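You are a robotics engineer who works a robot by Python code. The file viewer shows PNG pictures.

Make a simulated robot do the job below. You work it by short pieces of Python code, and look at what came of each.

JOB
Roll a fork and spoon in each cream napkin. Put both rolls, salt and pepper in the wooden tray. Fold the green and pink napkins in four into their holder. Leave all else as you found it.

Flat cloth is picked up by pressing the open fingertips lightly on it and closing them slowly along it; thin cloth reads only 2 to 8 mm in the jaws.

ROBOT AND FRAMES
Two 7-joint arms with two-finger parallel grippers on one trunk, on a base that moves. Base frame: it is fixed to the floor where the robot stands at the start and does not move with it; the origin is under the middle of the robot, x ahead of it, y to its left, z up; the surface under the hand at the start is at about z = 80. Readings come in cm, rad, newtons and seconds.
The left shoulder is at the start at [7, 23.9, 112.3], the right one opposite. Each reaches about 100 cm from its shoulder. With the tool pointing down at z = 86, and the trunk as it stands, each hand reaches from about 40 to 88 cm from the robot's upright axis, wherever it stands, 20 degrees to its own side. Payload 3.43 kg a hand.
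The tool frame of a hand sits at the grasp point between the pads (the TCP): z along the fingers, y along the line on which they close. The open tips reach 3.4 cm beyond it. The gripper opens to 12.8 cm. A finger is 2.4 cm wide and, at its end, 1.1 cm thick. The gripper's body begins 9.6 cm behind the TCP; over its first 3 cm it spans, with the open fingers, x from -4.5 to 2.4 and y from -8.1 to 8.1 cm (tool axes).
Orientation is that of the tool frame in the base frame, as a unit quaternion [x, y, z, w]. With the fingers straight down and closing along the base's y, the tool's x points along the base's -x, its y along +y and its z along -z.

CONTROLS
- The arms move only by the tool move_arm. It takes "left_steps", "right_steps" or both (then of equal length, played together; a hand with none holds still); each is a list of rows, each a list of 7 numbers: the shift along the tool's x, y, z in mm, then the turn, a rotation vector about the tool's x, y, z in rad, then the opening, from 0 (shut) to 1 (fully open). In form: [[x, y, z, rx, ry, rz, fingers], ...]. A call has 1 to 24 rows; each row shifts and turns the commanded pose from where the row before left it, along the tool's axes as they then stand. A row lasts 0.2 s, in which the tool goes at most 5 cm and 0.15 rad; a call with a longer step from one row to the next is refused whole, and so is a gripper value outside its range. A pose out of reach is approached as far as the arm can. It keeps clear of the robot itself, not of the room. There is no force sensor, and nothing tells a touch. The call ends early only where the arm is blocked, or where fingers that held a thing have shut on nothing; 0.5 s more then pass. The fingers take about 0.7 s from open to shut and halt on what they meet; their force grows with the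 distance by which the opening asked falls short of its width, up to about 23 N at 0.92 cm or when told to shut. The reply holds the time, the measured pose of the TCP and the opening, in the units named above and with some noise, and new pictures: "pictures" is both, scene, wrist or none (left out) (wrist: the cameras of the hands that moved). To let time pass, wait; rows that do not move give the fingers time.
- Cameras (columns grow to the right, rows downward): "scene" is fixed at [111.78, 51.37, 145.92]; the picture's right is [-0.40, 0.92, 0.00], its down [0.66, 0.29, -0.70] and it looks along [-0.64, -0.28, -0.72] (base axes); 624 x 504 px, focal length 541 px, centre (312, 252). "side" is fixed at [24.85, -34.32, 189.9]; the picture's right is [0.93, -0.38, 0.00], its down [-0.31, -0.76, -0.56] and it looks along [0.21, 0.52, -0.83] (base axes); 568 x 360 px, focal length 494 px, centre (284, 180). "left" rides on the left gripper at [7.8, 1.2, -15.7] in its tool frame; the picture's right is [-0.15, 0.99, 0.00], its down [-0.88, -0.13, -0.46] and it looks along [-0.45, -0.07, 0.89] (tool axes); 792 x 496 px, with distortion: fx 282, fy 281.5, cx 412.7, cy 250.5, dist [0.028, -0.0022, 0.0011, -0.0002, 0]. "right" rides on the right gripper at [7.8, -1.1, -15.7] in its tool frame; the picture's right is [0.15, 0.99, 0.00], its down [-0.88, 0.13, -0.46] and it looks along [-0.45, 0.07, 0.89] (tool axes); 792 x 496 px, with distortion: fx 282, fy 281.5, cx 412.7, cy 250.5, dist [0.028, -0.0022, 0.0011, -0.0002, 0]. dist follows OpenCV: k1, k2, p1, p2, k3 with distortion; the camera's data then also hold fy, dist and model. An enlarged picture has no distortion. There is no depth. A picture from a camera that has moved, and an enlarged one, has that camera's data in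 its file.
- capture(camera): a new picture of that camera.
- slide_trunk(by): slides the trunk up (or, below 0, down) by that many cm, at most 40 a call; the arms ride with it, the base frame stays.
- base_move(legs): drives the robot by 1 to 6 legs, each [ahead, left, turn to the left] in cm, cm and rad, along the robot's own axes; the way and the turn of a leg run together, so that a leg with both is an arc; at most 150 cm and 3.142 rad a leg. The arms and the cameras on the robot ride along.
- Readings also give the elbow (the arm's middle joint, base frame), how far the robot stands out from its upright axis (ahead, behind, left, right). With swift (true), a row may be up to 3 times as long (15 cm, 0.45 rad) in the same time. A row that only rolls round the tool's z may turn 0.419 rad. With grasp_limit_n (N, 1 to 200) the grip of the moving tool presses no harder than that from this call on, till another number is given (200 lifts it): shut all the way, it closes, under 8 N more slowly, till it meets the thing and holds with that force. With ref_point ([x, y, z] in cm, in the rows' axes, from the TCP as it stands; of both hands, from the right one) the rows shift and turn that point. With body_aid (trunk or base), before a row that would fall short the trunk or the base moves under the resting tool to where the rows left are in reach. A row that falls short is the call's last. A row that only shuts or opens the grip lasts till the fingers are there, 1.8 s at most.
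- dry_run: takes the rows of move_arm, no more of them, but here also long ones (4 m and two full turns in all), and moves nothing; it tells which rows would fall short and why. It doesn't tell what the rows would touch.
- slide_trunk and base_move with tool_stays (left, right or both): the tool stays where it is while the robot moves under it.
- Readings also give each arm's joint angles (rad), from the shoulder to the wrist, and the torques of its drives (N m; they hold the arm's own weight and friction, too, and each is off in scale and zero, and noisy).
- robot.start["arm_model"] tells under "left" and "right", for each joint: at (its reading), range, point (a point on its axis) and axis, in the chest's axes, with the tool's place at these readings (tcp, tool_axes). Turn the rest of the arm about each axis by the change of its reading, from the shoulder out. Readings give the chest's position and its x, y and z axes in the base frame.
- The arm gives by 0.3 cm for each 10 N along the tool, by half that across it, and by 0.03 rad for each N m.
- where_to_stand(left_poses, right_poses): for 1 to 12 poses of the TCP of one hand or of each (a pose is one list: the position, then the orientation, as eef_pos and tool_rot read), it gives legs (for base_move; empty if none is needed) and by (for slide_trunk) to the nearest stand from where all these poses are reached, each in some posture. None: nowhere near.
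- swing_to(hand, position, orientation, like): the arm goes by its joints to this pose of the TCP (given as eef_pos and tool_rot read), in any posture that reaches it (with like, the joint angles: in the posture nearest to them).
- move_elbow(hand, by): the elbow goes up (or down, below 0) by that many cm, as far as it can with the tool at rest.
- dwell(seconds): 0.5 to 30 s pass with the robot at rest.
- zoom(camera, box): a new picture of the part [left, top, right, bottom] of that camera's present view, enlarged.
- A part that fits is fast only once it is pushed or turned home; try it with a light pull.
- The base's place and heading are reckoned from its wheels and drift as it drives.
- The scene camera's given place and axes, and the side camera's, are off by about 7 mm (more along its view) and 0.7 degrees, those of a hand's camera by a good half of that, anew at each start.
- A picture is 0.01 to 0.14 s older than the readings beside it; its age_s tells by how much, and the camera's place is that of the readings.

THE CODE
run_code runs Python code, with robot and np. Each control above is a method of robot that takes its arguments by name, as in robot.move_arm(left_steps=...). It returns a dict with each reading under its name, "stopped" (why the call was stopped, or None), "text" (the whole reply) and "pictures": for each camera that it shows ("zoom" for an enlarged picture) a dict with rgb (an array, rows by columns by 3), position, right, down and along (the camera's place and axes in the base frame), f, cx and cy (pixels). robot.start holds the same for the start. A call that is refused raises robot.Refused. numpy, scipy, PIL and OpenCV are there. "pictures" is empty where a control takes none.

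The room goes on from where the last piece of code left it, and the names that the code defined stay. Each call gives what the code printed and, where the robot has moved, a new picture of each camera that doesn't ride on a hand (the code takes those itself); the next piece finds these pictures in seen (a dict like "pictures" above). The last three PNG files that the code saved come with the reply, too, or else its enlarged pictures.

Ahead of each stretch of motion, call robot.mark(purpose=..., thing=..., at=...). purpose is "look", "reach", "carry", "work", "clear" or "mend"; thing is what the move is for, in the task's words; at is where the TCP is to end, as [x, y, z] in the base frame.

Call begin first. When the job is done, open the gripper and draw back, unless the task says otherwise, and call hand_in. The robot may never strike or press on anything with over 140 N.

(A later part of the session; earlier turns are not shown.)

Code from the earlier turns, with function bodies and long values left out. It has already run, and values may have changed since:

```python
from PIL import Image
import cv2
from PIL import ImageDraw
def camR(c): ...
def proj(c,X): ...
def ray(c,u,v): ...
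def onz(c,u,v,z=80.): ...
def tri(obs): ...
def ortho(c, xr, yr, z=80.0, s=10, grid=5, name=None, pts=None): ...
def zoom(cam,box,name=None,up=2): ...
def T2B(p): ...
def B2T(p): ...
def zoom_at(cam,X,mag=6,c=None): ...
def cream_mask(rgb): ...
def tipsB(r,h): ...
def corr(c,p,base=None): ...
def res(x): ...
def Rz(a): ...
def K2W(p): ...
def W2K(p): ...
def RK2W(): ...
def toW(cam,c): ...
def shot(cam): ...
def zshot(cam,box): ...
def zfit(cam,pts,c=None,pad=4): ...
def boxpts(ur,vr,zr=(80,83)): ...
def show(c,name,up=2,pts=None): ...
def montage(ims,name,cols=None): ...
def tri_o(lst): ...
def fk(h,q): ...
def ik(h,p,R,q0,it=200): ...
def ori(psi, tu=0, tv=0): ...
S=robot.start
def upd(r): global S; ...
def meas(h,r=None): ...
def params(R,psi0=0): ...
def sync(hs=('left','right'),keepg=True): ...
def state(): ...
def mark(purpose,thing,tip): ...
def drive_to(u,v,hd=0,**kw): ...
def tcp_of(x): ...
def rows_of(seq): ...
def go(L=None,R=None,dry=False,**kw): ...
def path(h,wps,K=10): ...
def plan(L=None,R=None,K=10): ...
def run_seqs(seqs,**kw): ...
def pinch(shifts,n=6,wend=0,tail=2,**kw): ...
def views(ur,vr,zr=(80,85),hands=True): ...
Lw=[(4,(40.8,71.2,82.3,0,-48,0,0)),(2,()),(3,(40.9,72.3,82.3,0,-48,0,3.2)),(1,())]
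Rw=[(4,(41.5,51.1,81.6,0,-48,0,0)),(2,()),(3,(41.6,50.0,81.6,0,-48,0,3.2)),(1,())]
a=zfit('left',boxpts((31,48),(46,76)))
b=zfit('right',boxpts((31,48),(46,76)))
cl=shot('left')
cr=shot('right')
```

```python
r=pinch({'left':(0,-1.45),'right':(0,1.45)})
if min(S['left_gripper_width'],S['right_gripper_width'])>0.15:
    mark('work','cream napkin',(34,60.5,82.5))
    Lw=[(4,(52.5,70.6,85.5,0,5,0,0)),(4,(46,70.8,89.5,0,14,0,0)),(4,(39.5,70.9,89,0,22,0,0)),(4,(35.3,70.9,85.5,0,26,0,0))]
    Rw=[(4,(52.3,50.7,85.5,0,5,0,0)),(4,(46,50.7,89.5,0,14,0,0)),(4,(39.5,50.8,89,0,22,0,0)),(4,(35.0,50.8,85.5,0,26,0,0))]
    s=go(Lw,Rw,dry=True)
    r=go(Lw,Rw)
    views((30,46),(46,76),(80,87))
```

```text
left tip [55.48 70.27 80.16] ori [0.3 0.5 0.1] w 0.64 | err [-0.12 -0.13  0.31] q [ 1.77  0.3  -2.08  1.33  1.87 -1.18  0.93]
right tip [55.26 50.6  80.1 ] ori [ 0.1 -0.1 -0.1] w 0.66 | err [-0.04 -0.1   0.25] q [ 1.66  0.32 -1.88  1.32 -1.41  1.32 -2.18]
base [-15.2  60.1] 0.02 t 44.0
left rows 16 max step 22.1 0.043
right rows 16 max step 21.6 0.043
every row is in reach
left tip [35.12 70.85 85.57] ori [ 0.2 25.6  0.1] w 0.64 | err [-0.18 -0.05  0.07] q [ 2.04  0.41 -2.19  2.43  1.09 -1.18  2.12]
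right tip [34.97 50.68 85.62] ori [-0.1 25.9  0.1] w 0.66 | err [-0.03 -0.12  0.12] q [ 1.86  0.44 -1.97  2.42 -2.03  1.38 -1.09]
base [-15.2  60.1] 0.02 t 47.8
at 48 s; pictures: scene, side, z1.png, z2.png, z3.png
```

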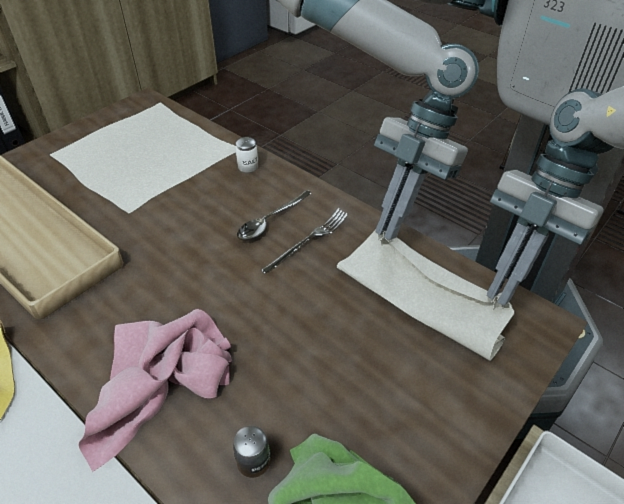

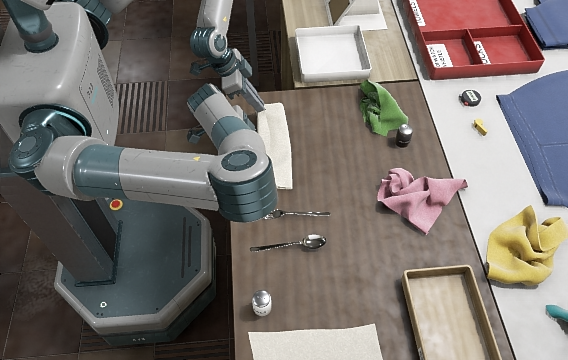

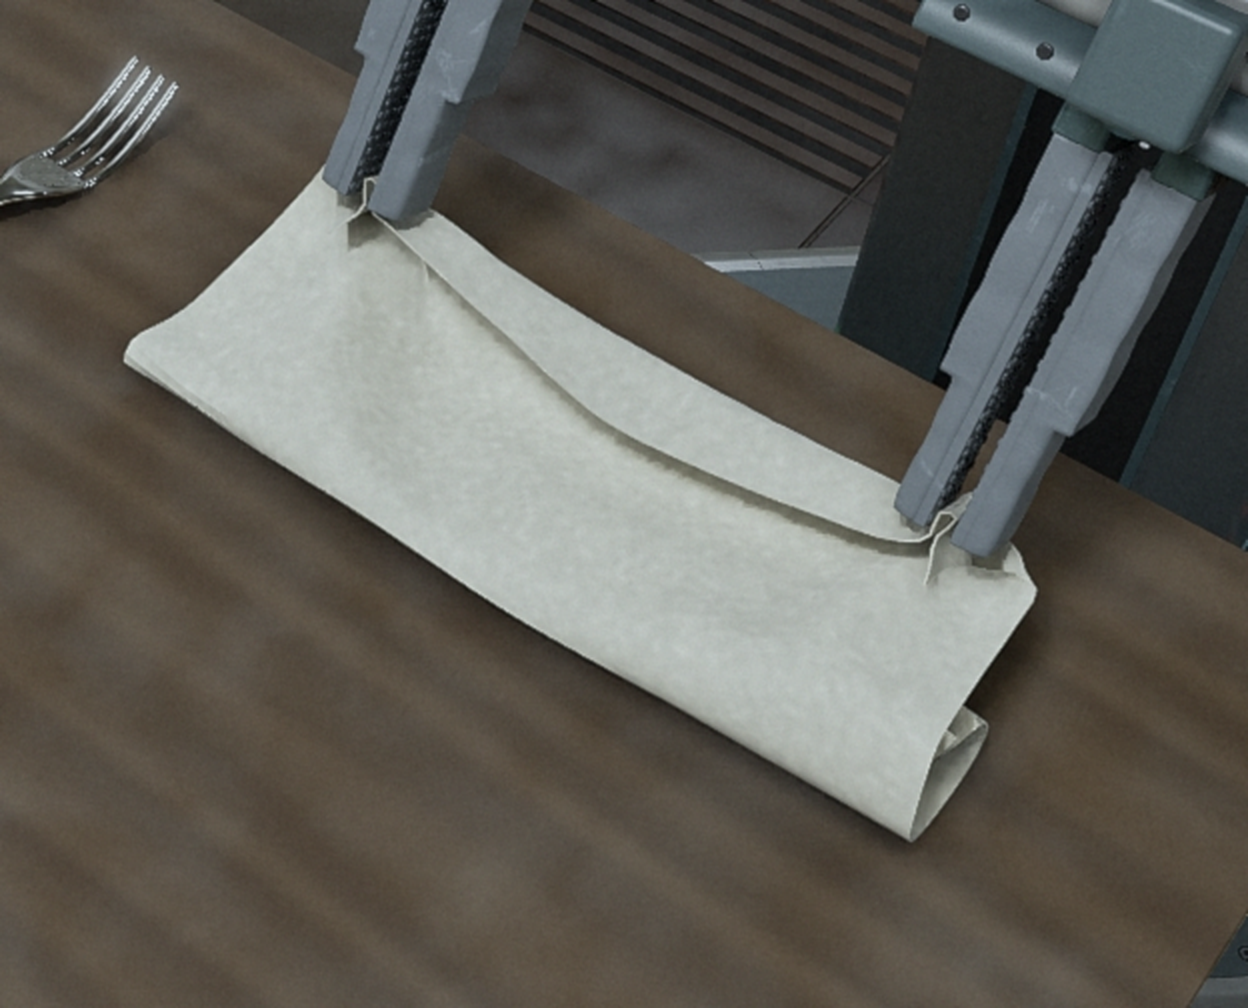

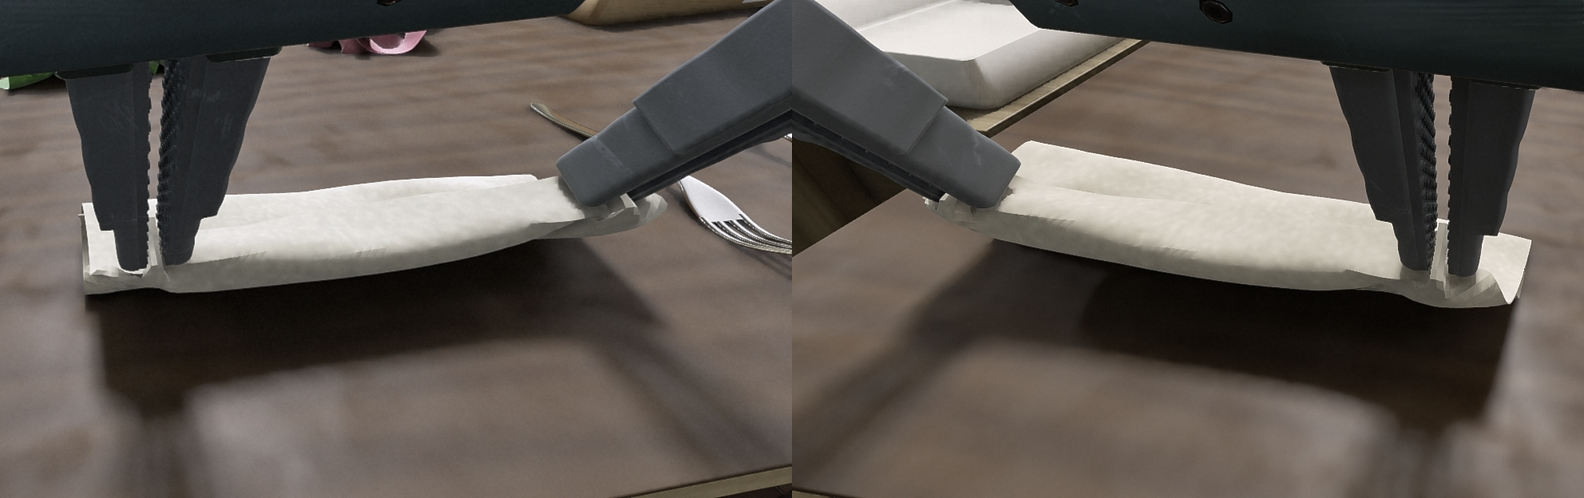

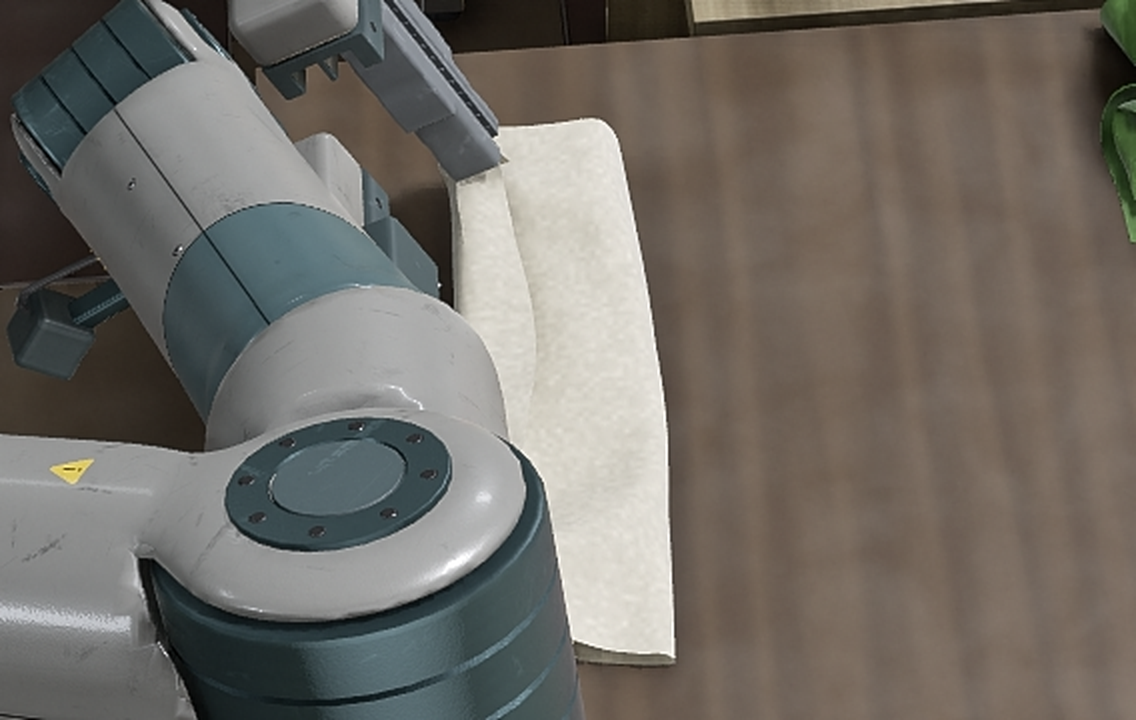

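```python
zs_=zfit('scene',boxpts((30,46),(46,76),(80,87))); zd_=zfit('side',boxpts((30,46),(46,76),(80,87)))
print(tri([(zs_,125/2,360/2),(zd_,674/2,660/2)]))
for p in [(912,841),(987,728),(930,770),(500,610),(125,360)]: print(p,[onz(zs_,p[0]/2,p[1]/2,z)[:2].round(1) for z in(80.3,81.5,83)])
for p in [(612,128),(665,400),(674,660)]: print(p,[onz(zd_,p[0]/2,p[1]/2,z)[:2].round(1) for z in(80.3,81.5,83)])
show(zfit('scene',boxpts((34,44),(69,76),(80,86))),'z1.png')
```

```text
(array([41.84426652, 46.27799242, 80.2615249 ]), array([0.05, 0.05]))
(912, 841) [array([41.5, 74.5]), array([42.4, 74.7]), array([43.5, 74.9])]
(987, 728) [array([36.6, 74.3]), array([37.6, 74.5]), array([38.8, 74.7])]
(930, 770) [array([39. , 73.7]), array([40. , 73.9]), array([41.1, 74.1])]
(500, 610) [array([42.4, 61.2]), array([43.3, 61.6]), array([44.3, 62.1])]
(125, 360) [array([41.9, 46.3]), array([42.8, 46.9]), array([43.9, 47.8])]
(612, 128) [array([41.7, 76.7]), array([41.6, 75.6]), array([41.5, 74.2])]
(665, 400) [array([42.7, 60.1]), array([42.6, 59.2]), array([42.5, 58. ])]
(674, 660) [array([41.8, 46.3]), array([41.7, 45.5]), array([41.6, 44.5])]
at 48 s; pictures: z1.png
```

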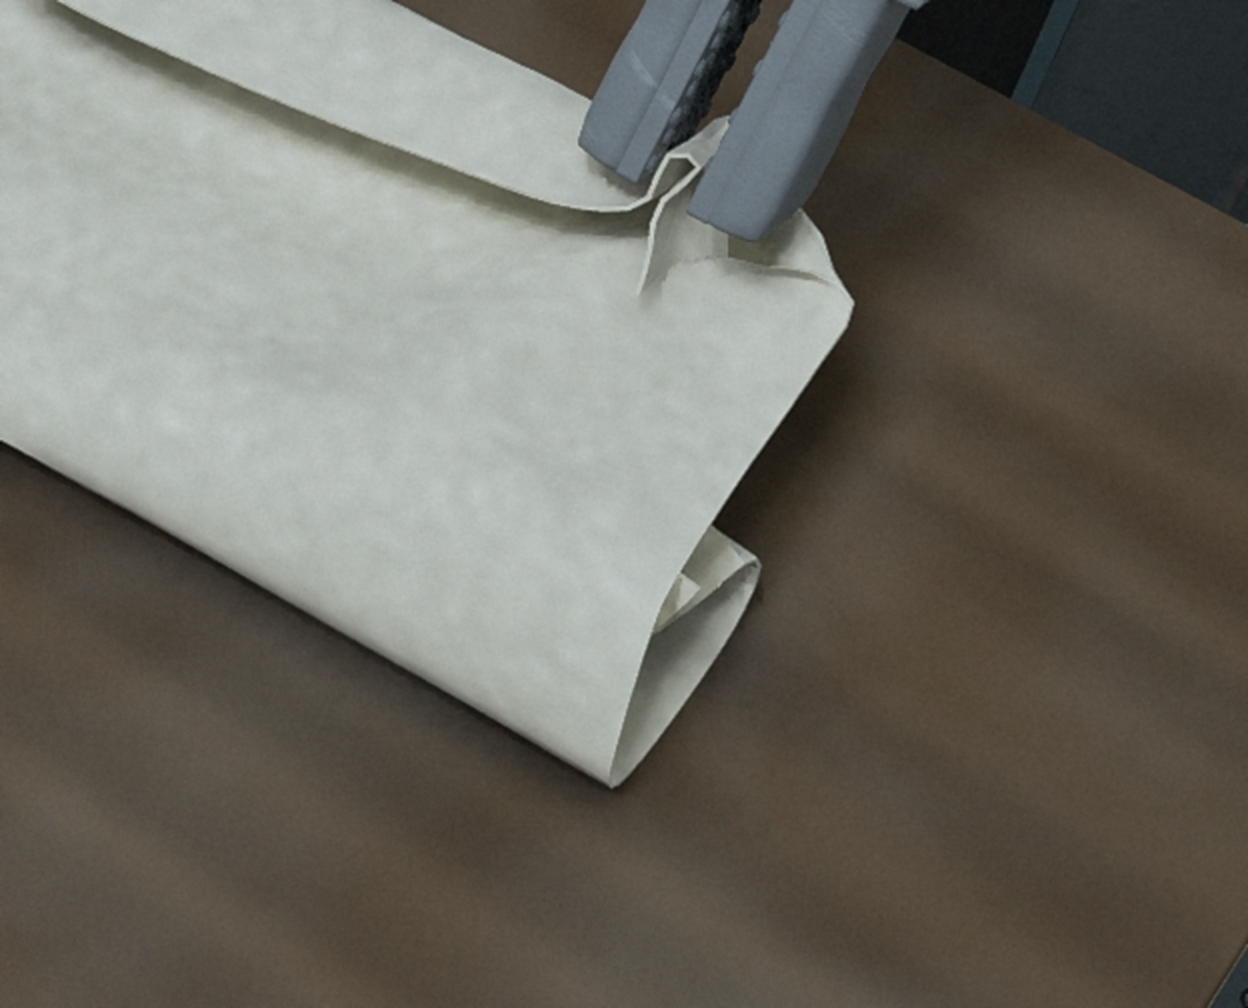

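```python
for tu in (20,26,32,40):
    print(tu); s=go([(5,(32.0,70.9,82.2,0,tu,0,0))],[(5,(31.6,50.8,82.0,0,tu,0,0))],dry=True)
```

```text
20
left rows 5 max step 10.3 0.025
right rows 5 max step 10.9 0.025
every row is in reach
26
left rows 5 max step 11.1 0.0
right rows 5 max step 11.6 0.0
every row is in reach
32
left rows 5 max step 11.9 0.025
right rows 5 max step 12.4 0.025
left hand would fall short: row 4, 5 (row 4: joint 4 at its end (1 is at the shoulder); short by 1.2 cm and 0.017 rad; the last pose is in reach with the trunk moved by 5.0 cm; with body_aid the robot looks for a place from which the rows are in reach)
right hand would fall short: row 4, 5 (row 4: joint 4 at its end (1 is at the shoulder); short by 0.5 cm and 0.017 rad; the last pose is in reach with the trunk moved by 5.0 cm; with body_aid the robot looks for a place from which the rows are in reach)
40
left rows 5 max step 13.1 0.058
right rows 5 max step 13.6 0.058
left hand would fall short: row 3, 4, 5 (row 3: joint 4 at its end (1 is at the shoulder); short by 1.4 cm and 0.052 rad; the last pose is in reach with the trunk moved by 10.0 cm; with body_aid the robot looks for a place from which the rows are in reach)
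right hand would fall short: row 3, 4, 5 (row 3: joint 4 at its end (1 is at the shoulder); short by 0.8 cm and 0.035 rad; the last pose is in reach with the trunk moved by 10.0 cm; with body_aid the robot looks for a place from which the rows are in reach)
at 48 s; pictures: scene, side
```

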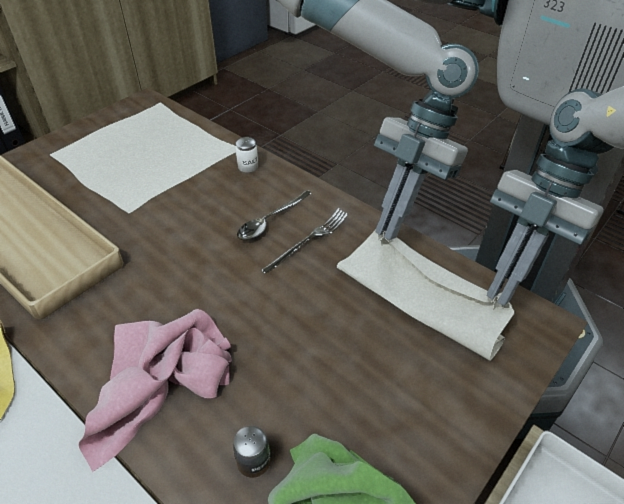

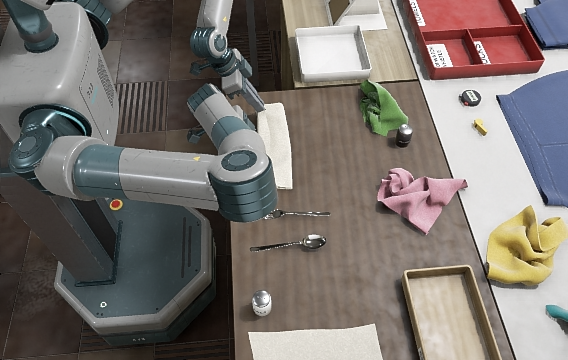

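```python
r=go([(5,(32.2,71.0,82.4,0,26,0,0))],[(5,(31.6,50.7,82.2,0,26,0,0))])
views((29,44),(46,76),(80,85))
```

```text
left tip [32.04 70.95 82.5 ] ori [ 0.2 26.2  0.2] w 0.64 | err [-0.16 -0.05  0.1 ] q [ 1.96  0.36 -2.22  2.52  0.96 -1.26  2.27]
right tip [31.58 50.64 82.36] ori [-0.1 25.8  0.1] w 0.66 | err [-0.02 -0.06  0.16] q [ 1.78  0.4  -2.    2.5  -2.13  1.45 -0.96]
base [-15.2  60.1] 0.02 t 49.4
at 50 s; pictures: scene, side, z1.png, z2.png, z3.png
```

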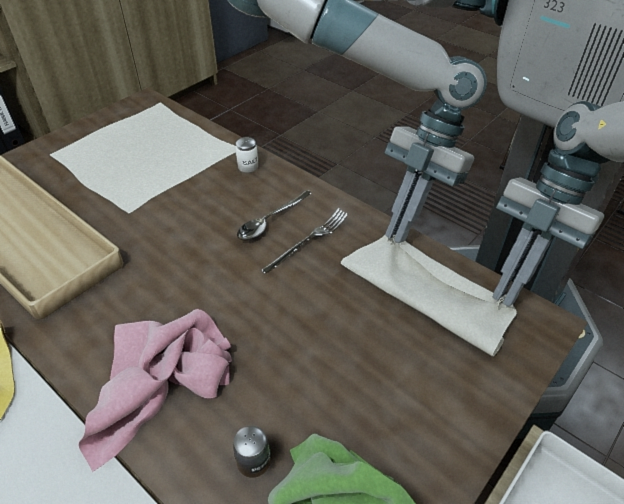

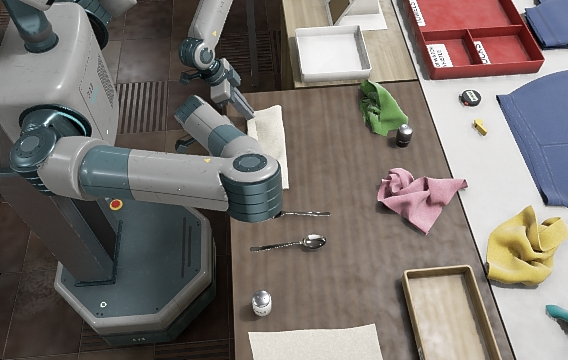

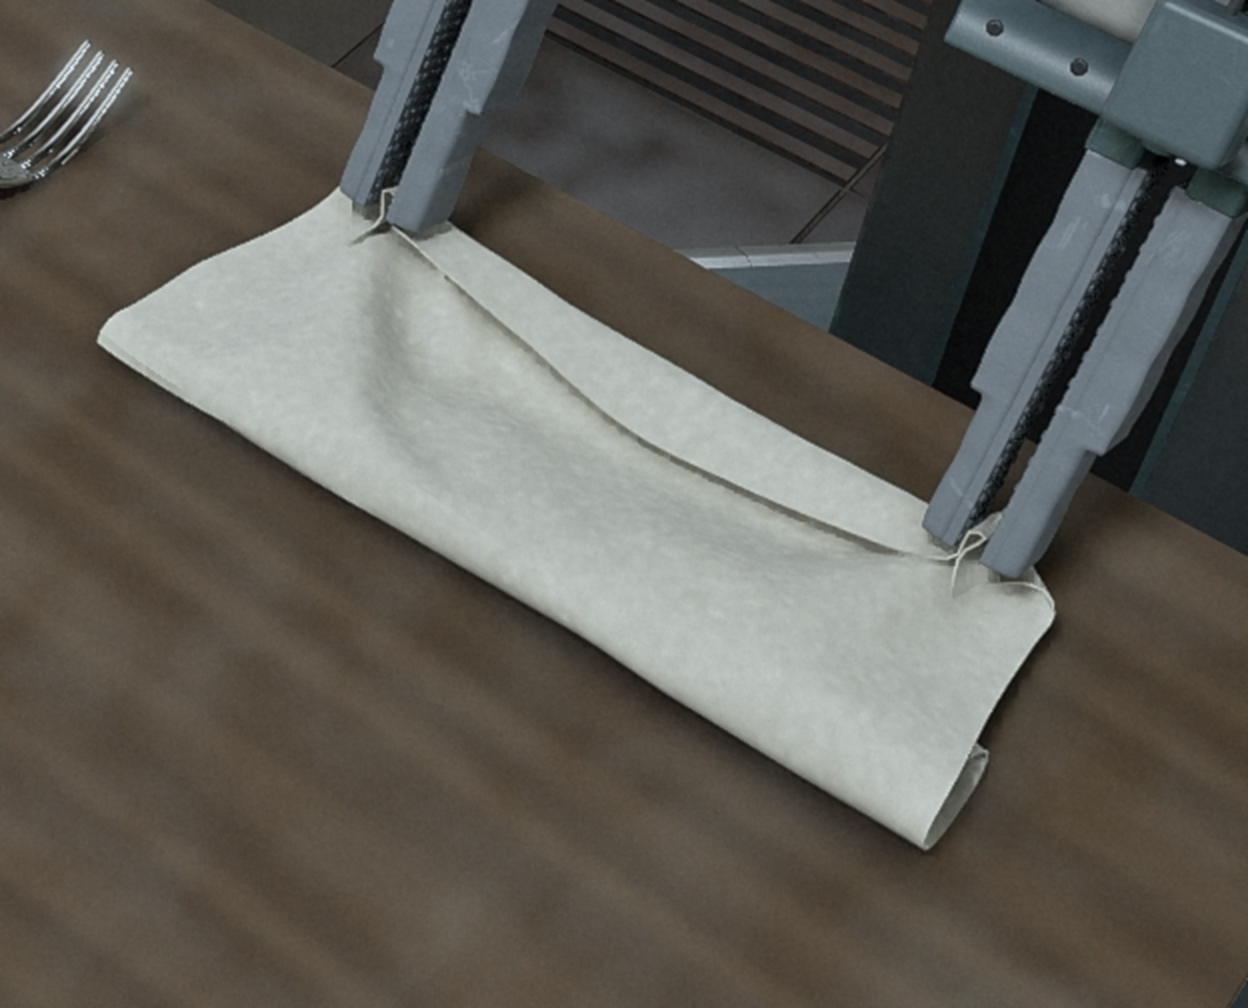

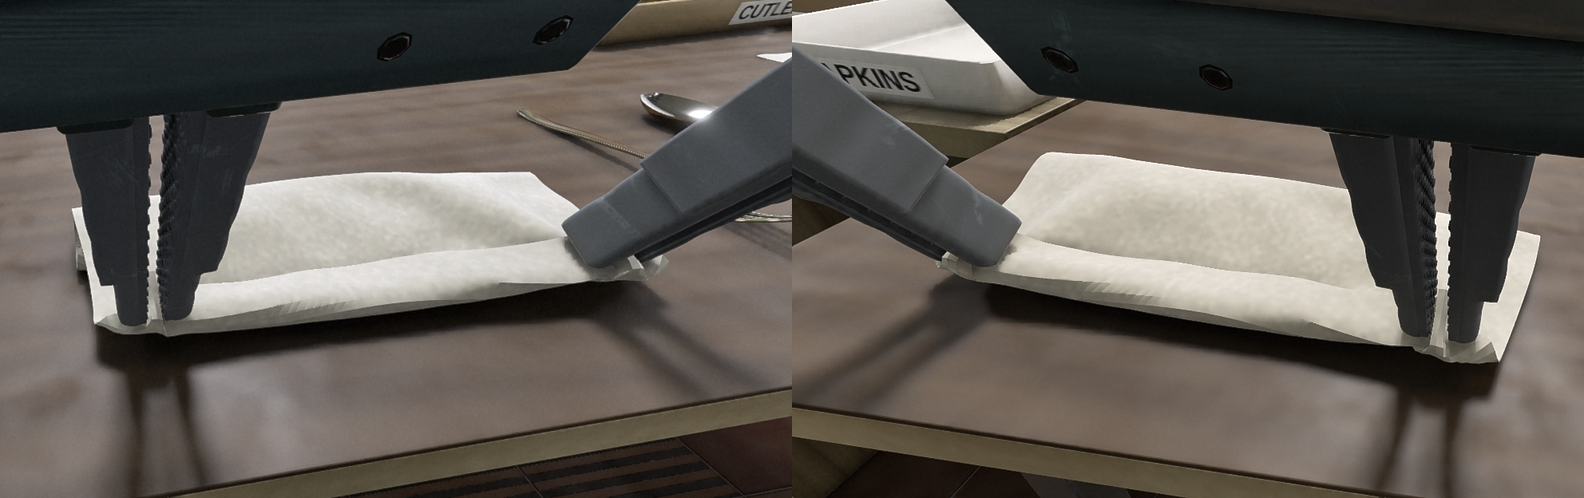

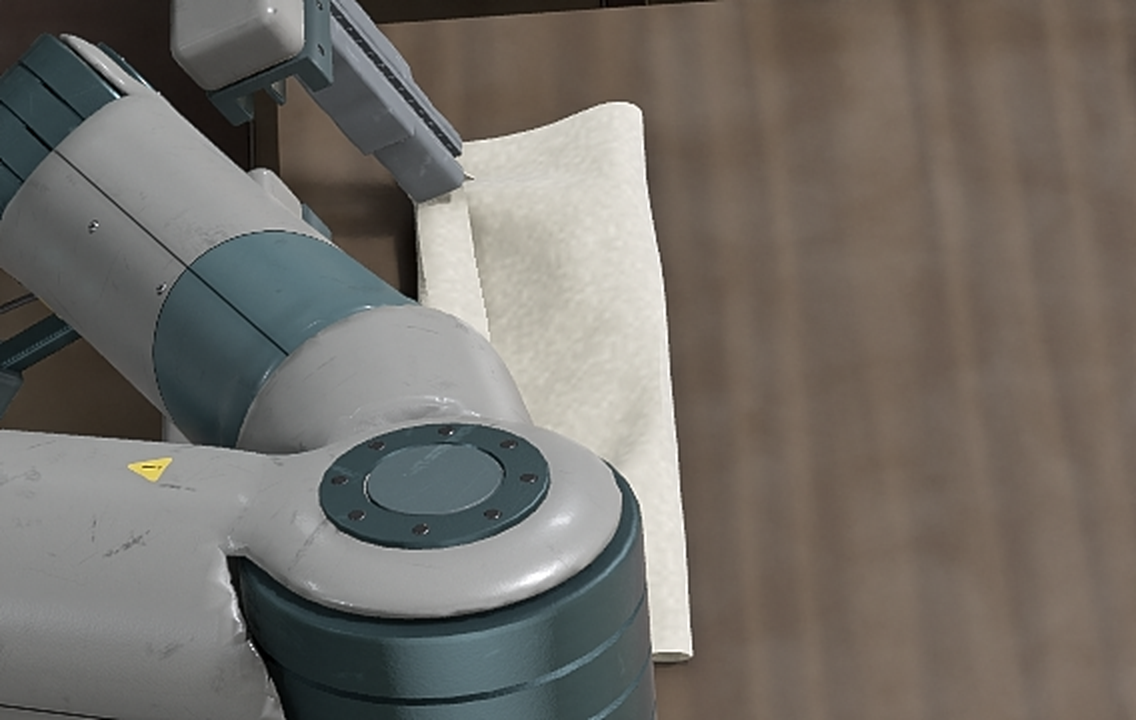

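```python
mark('clear','cream napkin',(31,60.5,86))
r=go([(3,(32.0,72.2,82.6,0,25,0,3.2)),(1,()),(5,(30.5,73,87,0,10,0,3.6))],[(3,(31.4,49.5,82.4,0,25,0,3.2)),(1,()),(5,(30.3,48.7,87,0,10,0,3.6))])
views((27,44),(46,76),(80,84))
```

```text
left tip [30.35 72.88 87.08] ori [-0.   9.9  0. ] w 3.54 | err [-0.15 -0.12  0.08] q [ 2.14  0.49 -2.19  2.4   1.5  -1.03  1.82]
right tip [30.29 48.6  87.14] ori [-0.  10.1  0.3] w 3.46 | err [-0.01 -0.1   0.14] q [ 1.92  0.54 -1.92  2.38 -1.66  1.28 -1.32]
base [-15.2  60.1] 0.02 t 51.9
at 52 s; pictures: scene, side, z1.png, z2.png, z3.png
```

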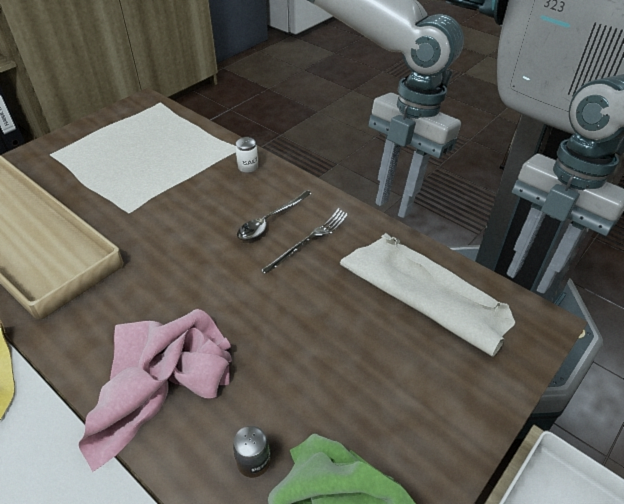

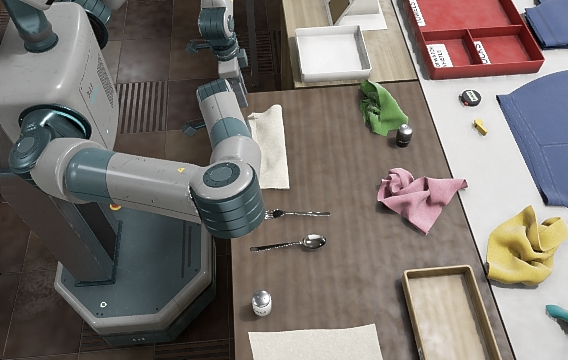

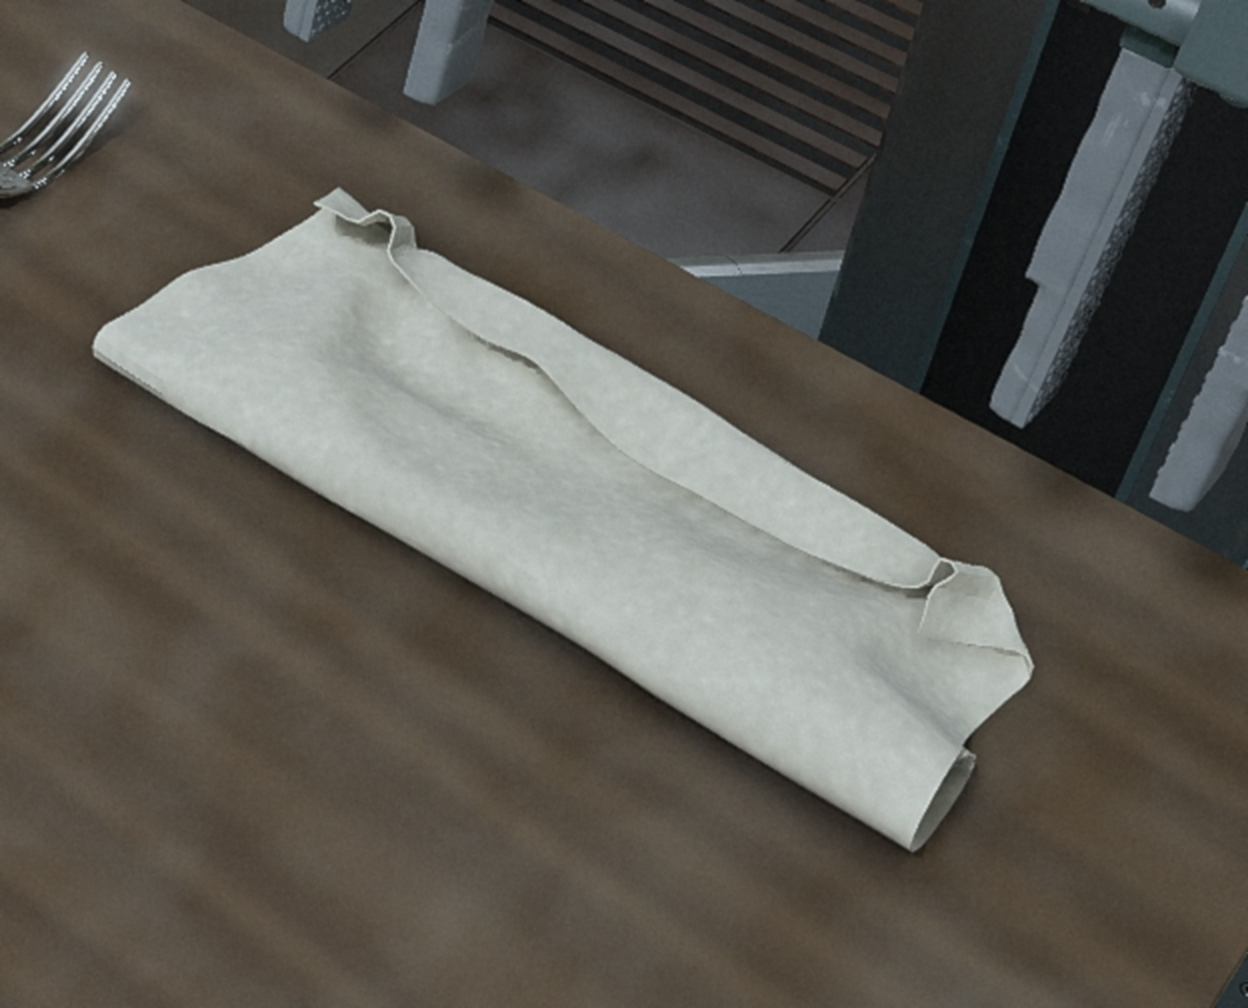

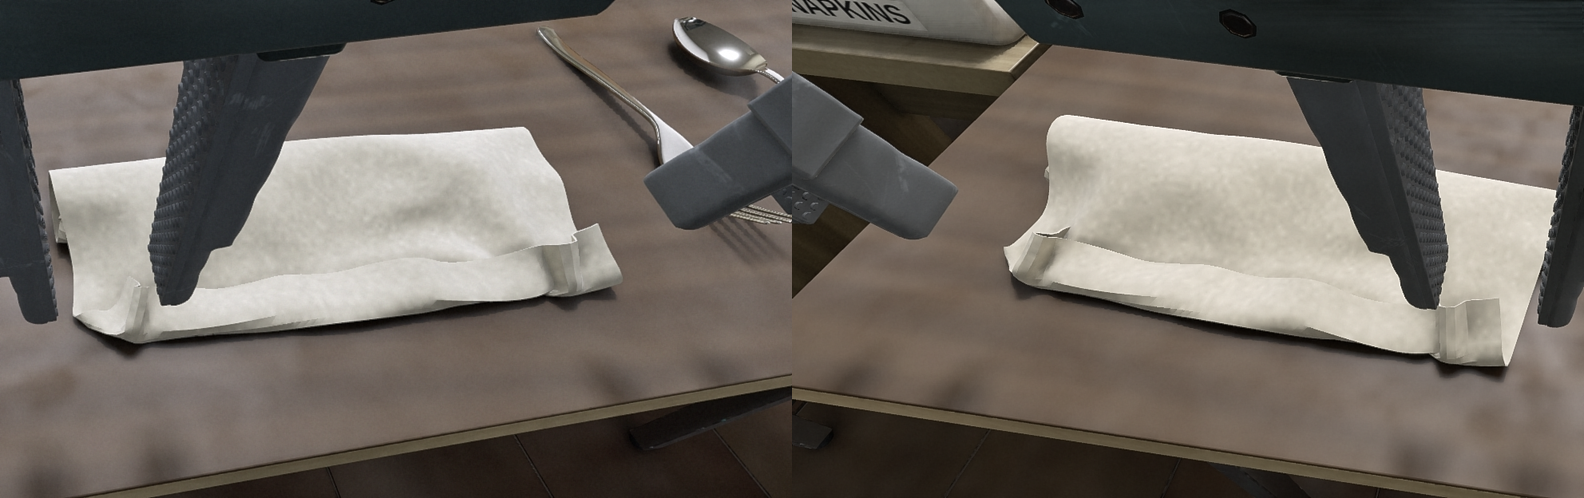

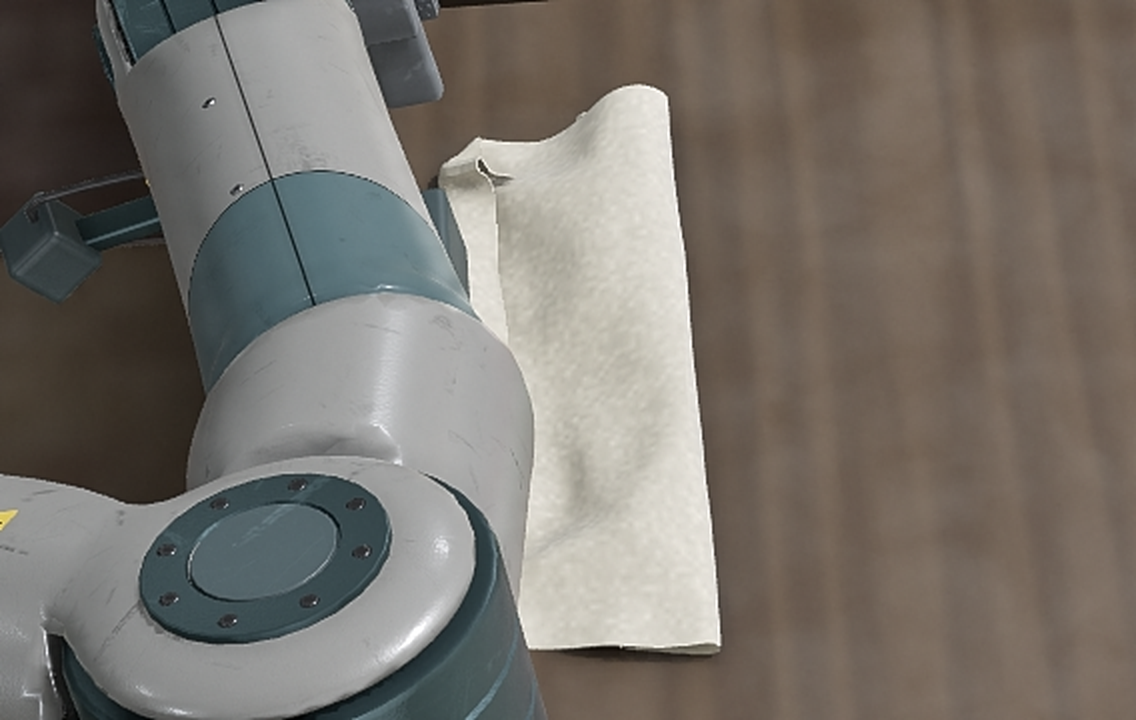

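```python
import matplotlib; matplotlib.use('Agg'); import matplotlib.pyplot as plt
def warp(c,ur,vr,z,s):
    xs=np.arange(ur[1],ur[0],-1/s); ys=np.arange(vr[1],vr[0],-1/s)
    XX,YY=np.meshgrid(xs,ys,indexing='ij')
    uv=proj(c,np.stack([XX.ravel(),YY.ravel(),np.full(XX.size,z)],1)).astype(np.float32)-0.5
    if 'g' not in c: c['g']=np.log(cv2.GaussianBlur(c['rgb'].astype(np.float32).mean(2),(0,0),0.8)+8)
    return cv2.remap(c['g'],uv[:,0].reshape(XX.shape),uv[:,1].reshape(XX.shape),cv2.INTER_LINEAR,borderValue=np.nan)
def sweep(cs,ur,vr,zs,s=14,win=0.45,hp=0.25):
    vol=[]
    for z in zs:
        N=[]
        for c in cs:
            g=warp(c,ur,vr,z,s); ok=np.isfinite(g); g=np.where(ok,g,0).astype(np.float32)
            g=g-cv2.GaussianBlur(g,(0,0),hp*s); g=g/np.sqrt(cv2.GaussianBlur(g*g,(0,0),hp*s)+1e-6); N.append(g*ok)
        sc=[cv2.GaussianBlur(N[i]*N[j],(0,0),win*s) for i in range(len(cs)) for j in range(i)]
        sc=np.sort(np.array(sc),0); vol.append(sc[-max(1,len(sc)//2):].mean(0))
    vol=np.array(vol); return np.array(zs)[vol.argmax(0)],vol.max(0)
def hmap(cs,ur,vr,zs,name='h.png',thr=0.2,**kw):
    Hh,C=sweep(cs,ur,vr,zs,**kw)
    w=15; plt.figure(figsize=(w,min(14,w*(ur[1]-ur[0])/(vr[1]-vr[0])+0.6)))
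    plt.imshow(np.where(C>thr,Hh,np.nan),extent=[vr[1],vr[0],ur[0],ur[1]],cmap='turbo',vmin=zs[0],vmax=zs[-1]); plt.colorbar(); plt.grid(alpha=.4); plt.tight_layout(); plt.savefig(name,dpi=100); plt.close()
    return Hh,C
ur,vr=(28,44),(44,77)
cs=[zfit(c,boxpts(ur,vr)) for c in('left','right','scene')]
Hh,C=hmap(cs,ur,vr,np.arange(79.8,84.1,0.1))
montage([ortho(c,ur,vr,z=80.8,s=26,grid=2) for c in cs],'m1.png',1)
```

```text
Traceback (most recent call last):
  File "code35", line 2, in <module>
    import matplotlib; matplotlib.use('Agg'); import matplotlib.pyplot as plt
    ^^^^^^^^^^^^^^^^^
ModuleNotFoundError: No module named 'matplotlib'
at 52 s; pictures: none, as the robot has not moved
```

```python
def warp(c,ur,vr,z,s):
    xs=np.arange(ur[1],ur[0],-1/s); ys=np.arange(vr[1],vr[0],-1/s)
    XX,YY=np.meshgrid(xs,ys,indexing='ij')
    uv=proj(c,np.stack([XX.ravel(),YY.ravel(),np.full(XX.size,z)],1)).astype(np.float32)-0.5
    if 'g' not in c: c['g']=np.log(cv2.GaussianBlur(c['rgb'].astype(np.float32).mean(2),(0,0),0.8)+8)
    return cv2.remap(c['g'],uv[:,0].reshape(XX.shape),uv[:,1].reshape(XX.shape),cv2.INTER_LINEAR,borderValue=np.nan)
def sweep(cs,ur,vr,zs,s=14,win=0.45,hp=0.25):
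    vol=[]
    for z in zs:
        N=[]
        for c in cs:
            g=warp(c,ur,vr,z,s); ok=np.isfinite(g); g=np.where(ok,g,0).astype(np.float32)
            g=g-cv2.GaussianBlur(g,(0,0),hp*s); g=g/np.sqrt(cv2.GaussianBlur(g*g,(0,0),hp*s)+1e-6); N.append((g*ok).astype(np.float32))
        sc=[cv2.GaussianBlur(N[i]*N[j],(0,0),win*s) for i in range(len(cs)) for j in range(i)]
        sc=np.sort(np.array(sc),0); vol.append(sc[-max(1,len(sc)//2):].mean(0))
    vol=np.array(vol); return np.array(zs)[vol.argmax(0)],vol.max(0)
def hmap(cs,ur,vr,zs,name='h.png',thr=0.2,s=14,out=40,grid=2,**kw):
    Hh,C=sweep(cs,ur,vr,zs,s=s,**kw)
    im=cv2.applyColorMap(((Hh-zs[0])/(zs[-1]-zs[0])*255).astype(np.uint8),cv2.COLORMAP_TURBO)[:,:,::-1].copy(); im[C<thr]=0
    I=Image.fromarray(im).resize((int((vr[1]-vr[0])*out),int((ur[1]-ur[0])*out)),Image.NEAREST); d=ImageDraw.Draw(I,'RGBA')
    for x in np.arange(np.ceil(ur[0]/grid)*grid,ur[1],grid):
        r=(ur[1]-x)*out; d.line([(0,r),(I.width,r)],fill=(255,255,255,70)); d.text((2,r+1),'%g'%x,fill='white')
        for y in np.arange(np.ceil(vr[0]/grid)*grid,vr[1],grid):
            i,j=min(int((ur[1]-x)*s),Hh.shape[0]-1),min(int((vr[1]-y)*s),Hh.shape[1]-1)
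            if C[i,j]>thr: d.text(((vr[1]-y)*out+2,r-11),'%.1f'%(Hh[i,j]-80),fill='black' if 0.25<(Hh[i,j]-zs[0])/(zs[-1]-zs[0])<.8 else 'white')
    for y in np.arange(np.ceil(vr[0]/grid)*grid,vr[1],grid):
        r=(vr[1]-y)*out; d.line([(r,0),(r,I.height)],fill=(255,255,255,70)); d.text((r+2,2),'%g'%y,fill='white')
    I.save(name); return Hh,C
ur,vr=(28,44),(44,77)
cs=[zfit(c,boxpts(ur,vr)) for c in('left','right','scene')]
Hh,C=hmap(cs,ur,vr,np.arange(79.8,84.1,0.1),out=46)
montage([ortho(c,ur,vr,z=80.8,s=26,grid=2) for c in cs],'m1.png',1)
```

```text
at 52 s; pictures: h.png, m1.png
```

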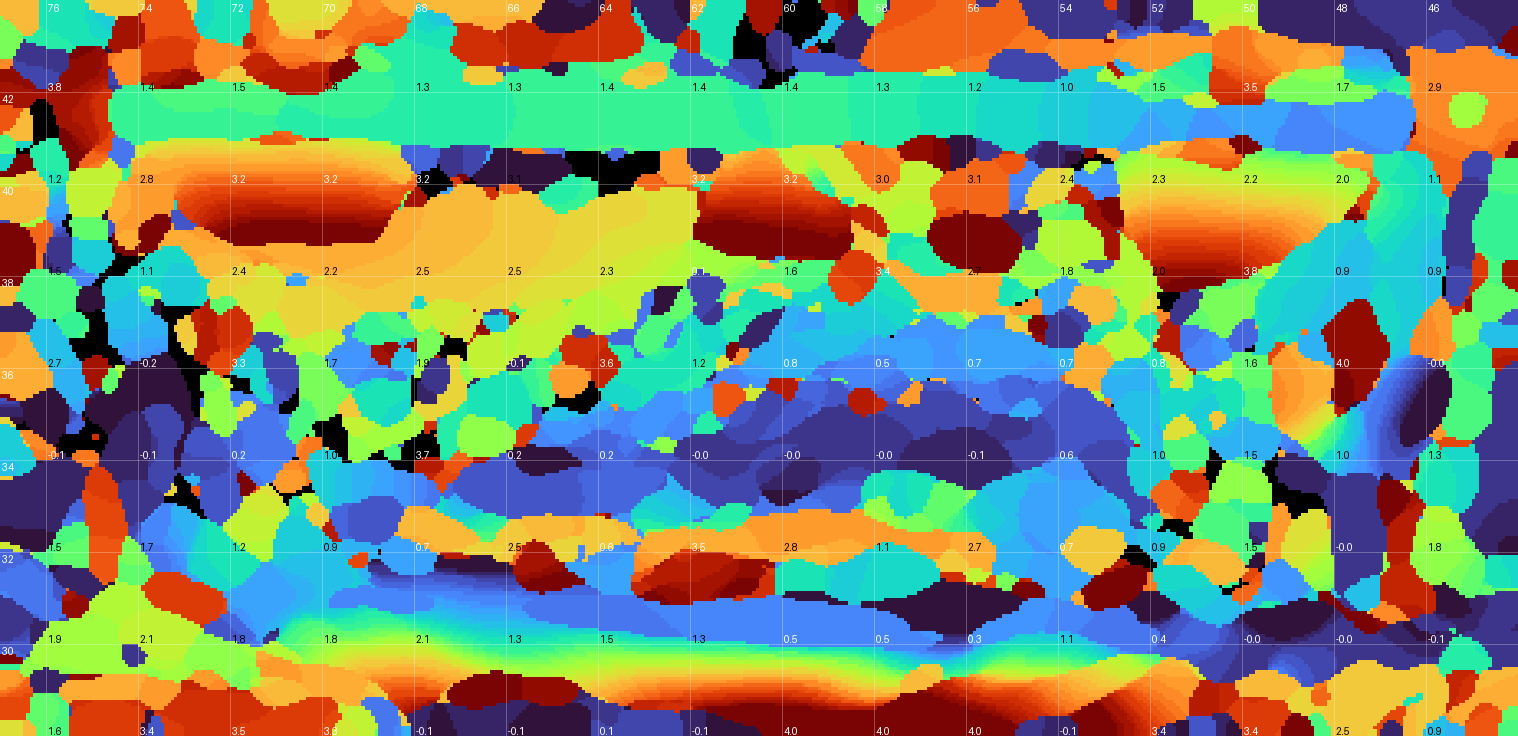

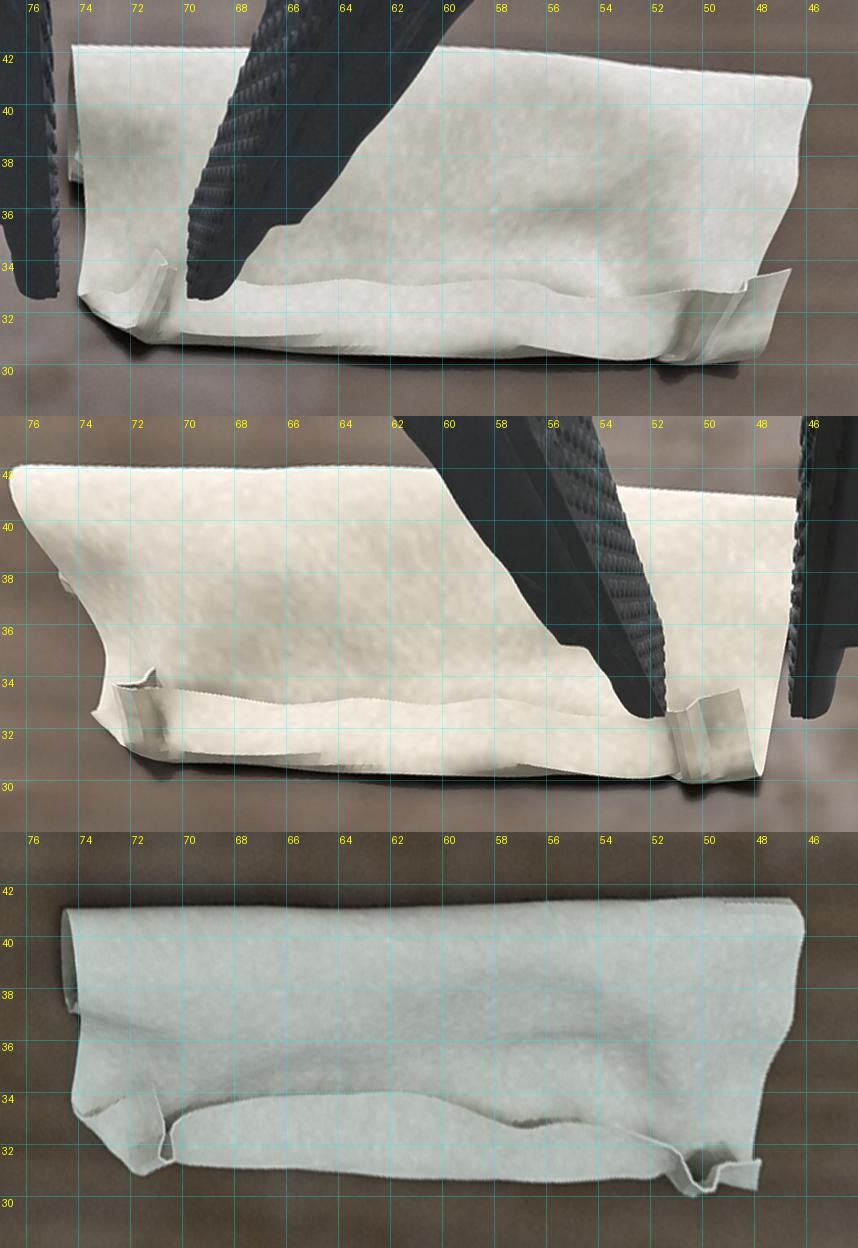

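```python
mark('work','cream napkin',(26,60.5,80.6))
Lw=[(4,(34.9,69.9,84,0,4,0,5.6)),(4,(35.35,69.8,80.5,0,2,0,5.8)),(1,(35.2,69.8,80.2)),(6,(31.0,69.8,80.22,0,0)),(6,(25.8,69.8,80.45,0,0))]
Rw=[(4,(34.6,51.9,84,0,4,0,5.6)),(4,(35.0,52.1,80.5,0,2,0,5.8)),(1,(34.9,52.1,80.15)),(6,(30.7,52.1,80.17,0,0)),(6,(25.6,52.1,80.4,0,0))]
s=go(Lw,Rw,dry=True)
r=go(Lw[:4],Rw[:4])
views((26,44),(46,76),(80,84))
```

```text
left rows 21 max step 21.2 0.034
right rows 21 max step 21.1 0.034
every row is in reach
left tip [30.82 69.71 80.33] ori [-0.1 -0.   0.1] w 5.64 | err [-0.18 -0.09  0.11] q [ 1.96  0.4  -2.2   2.2   1.6  -0.99  1.68]
right tip [30.65 51.98 80.28] ori [-0.1  0.2  0.3] w 5.84 | err [-0.05 -0.12  0.11] q [ 1.77  0.45 -1.95  2.19 -1.6   1.23 -1.43]
base [-15.2  60.1] 0.02 t 55.7
at 56 s; pictures: scene, side, z1.png, z2.png, z3.png
```

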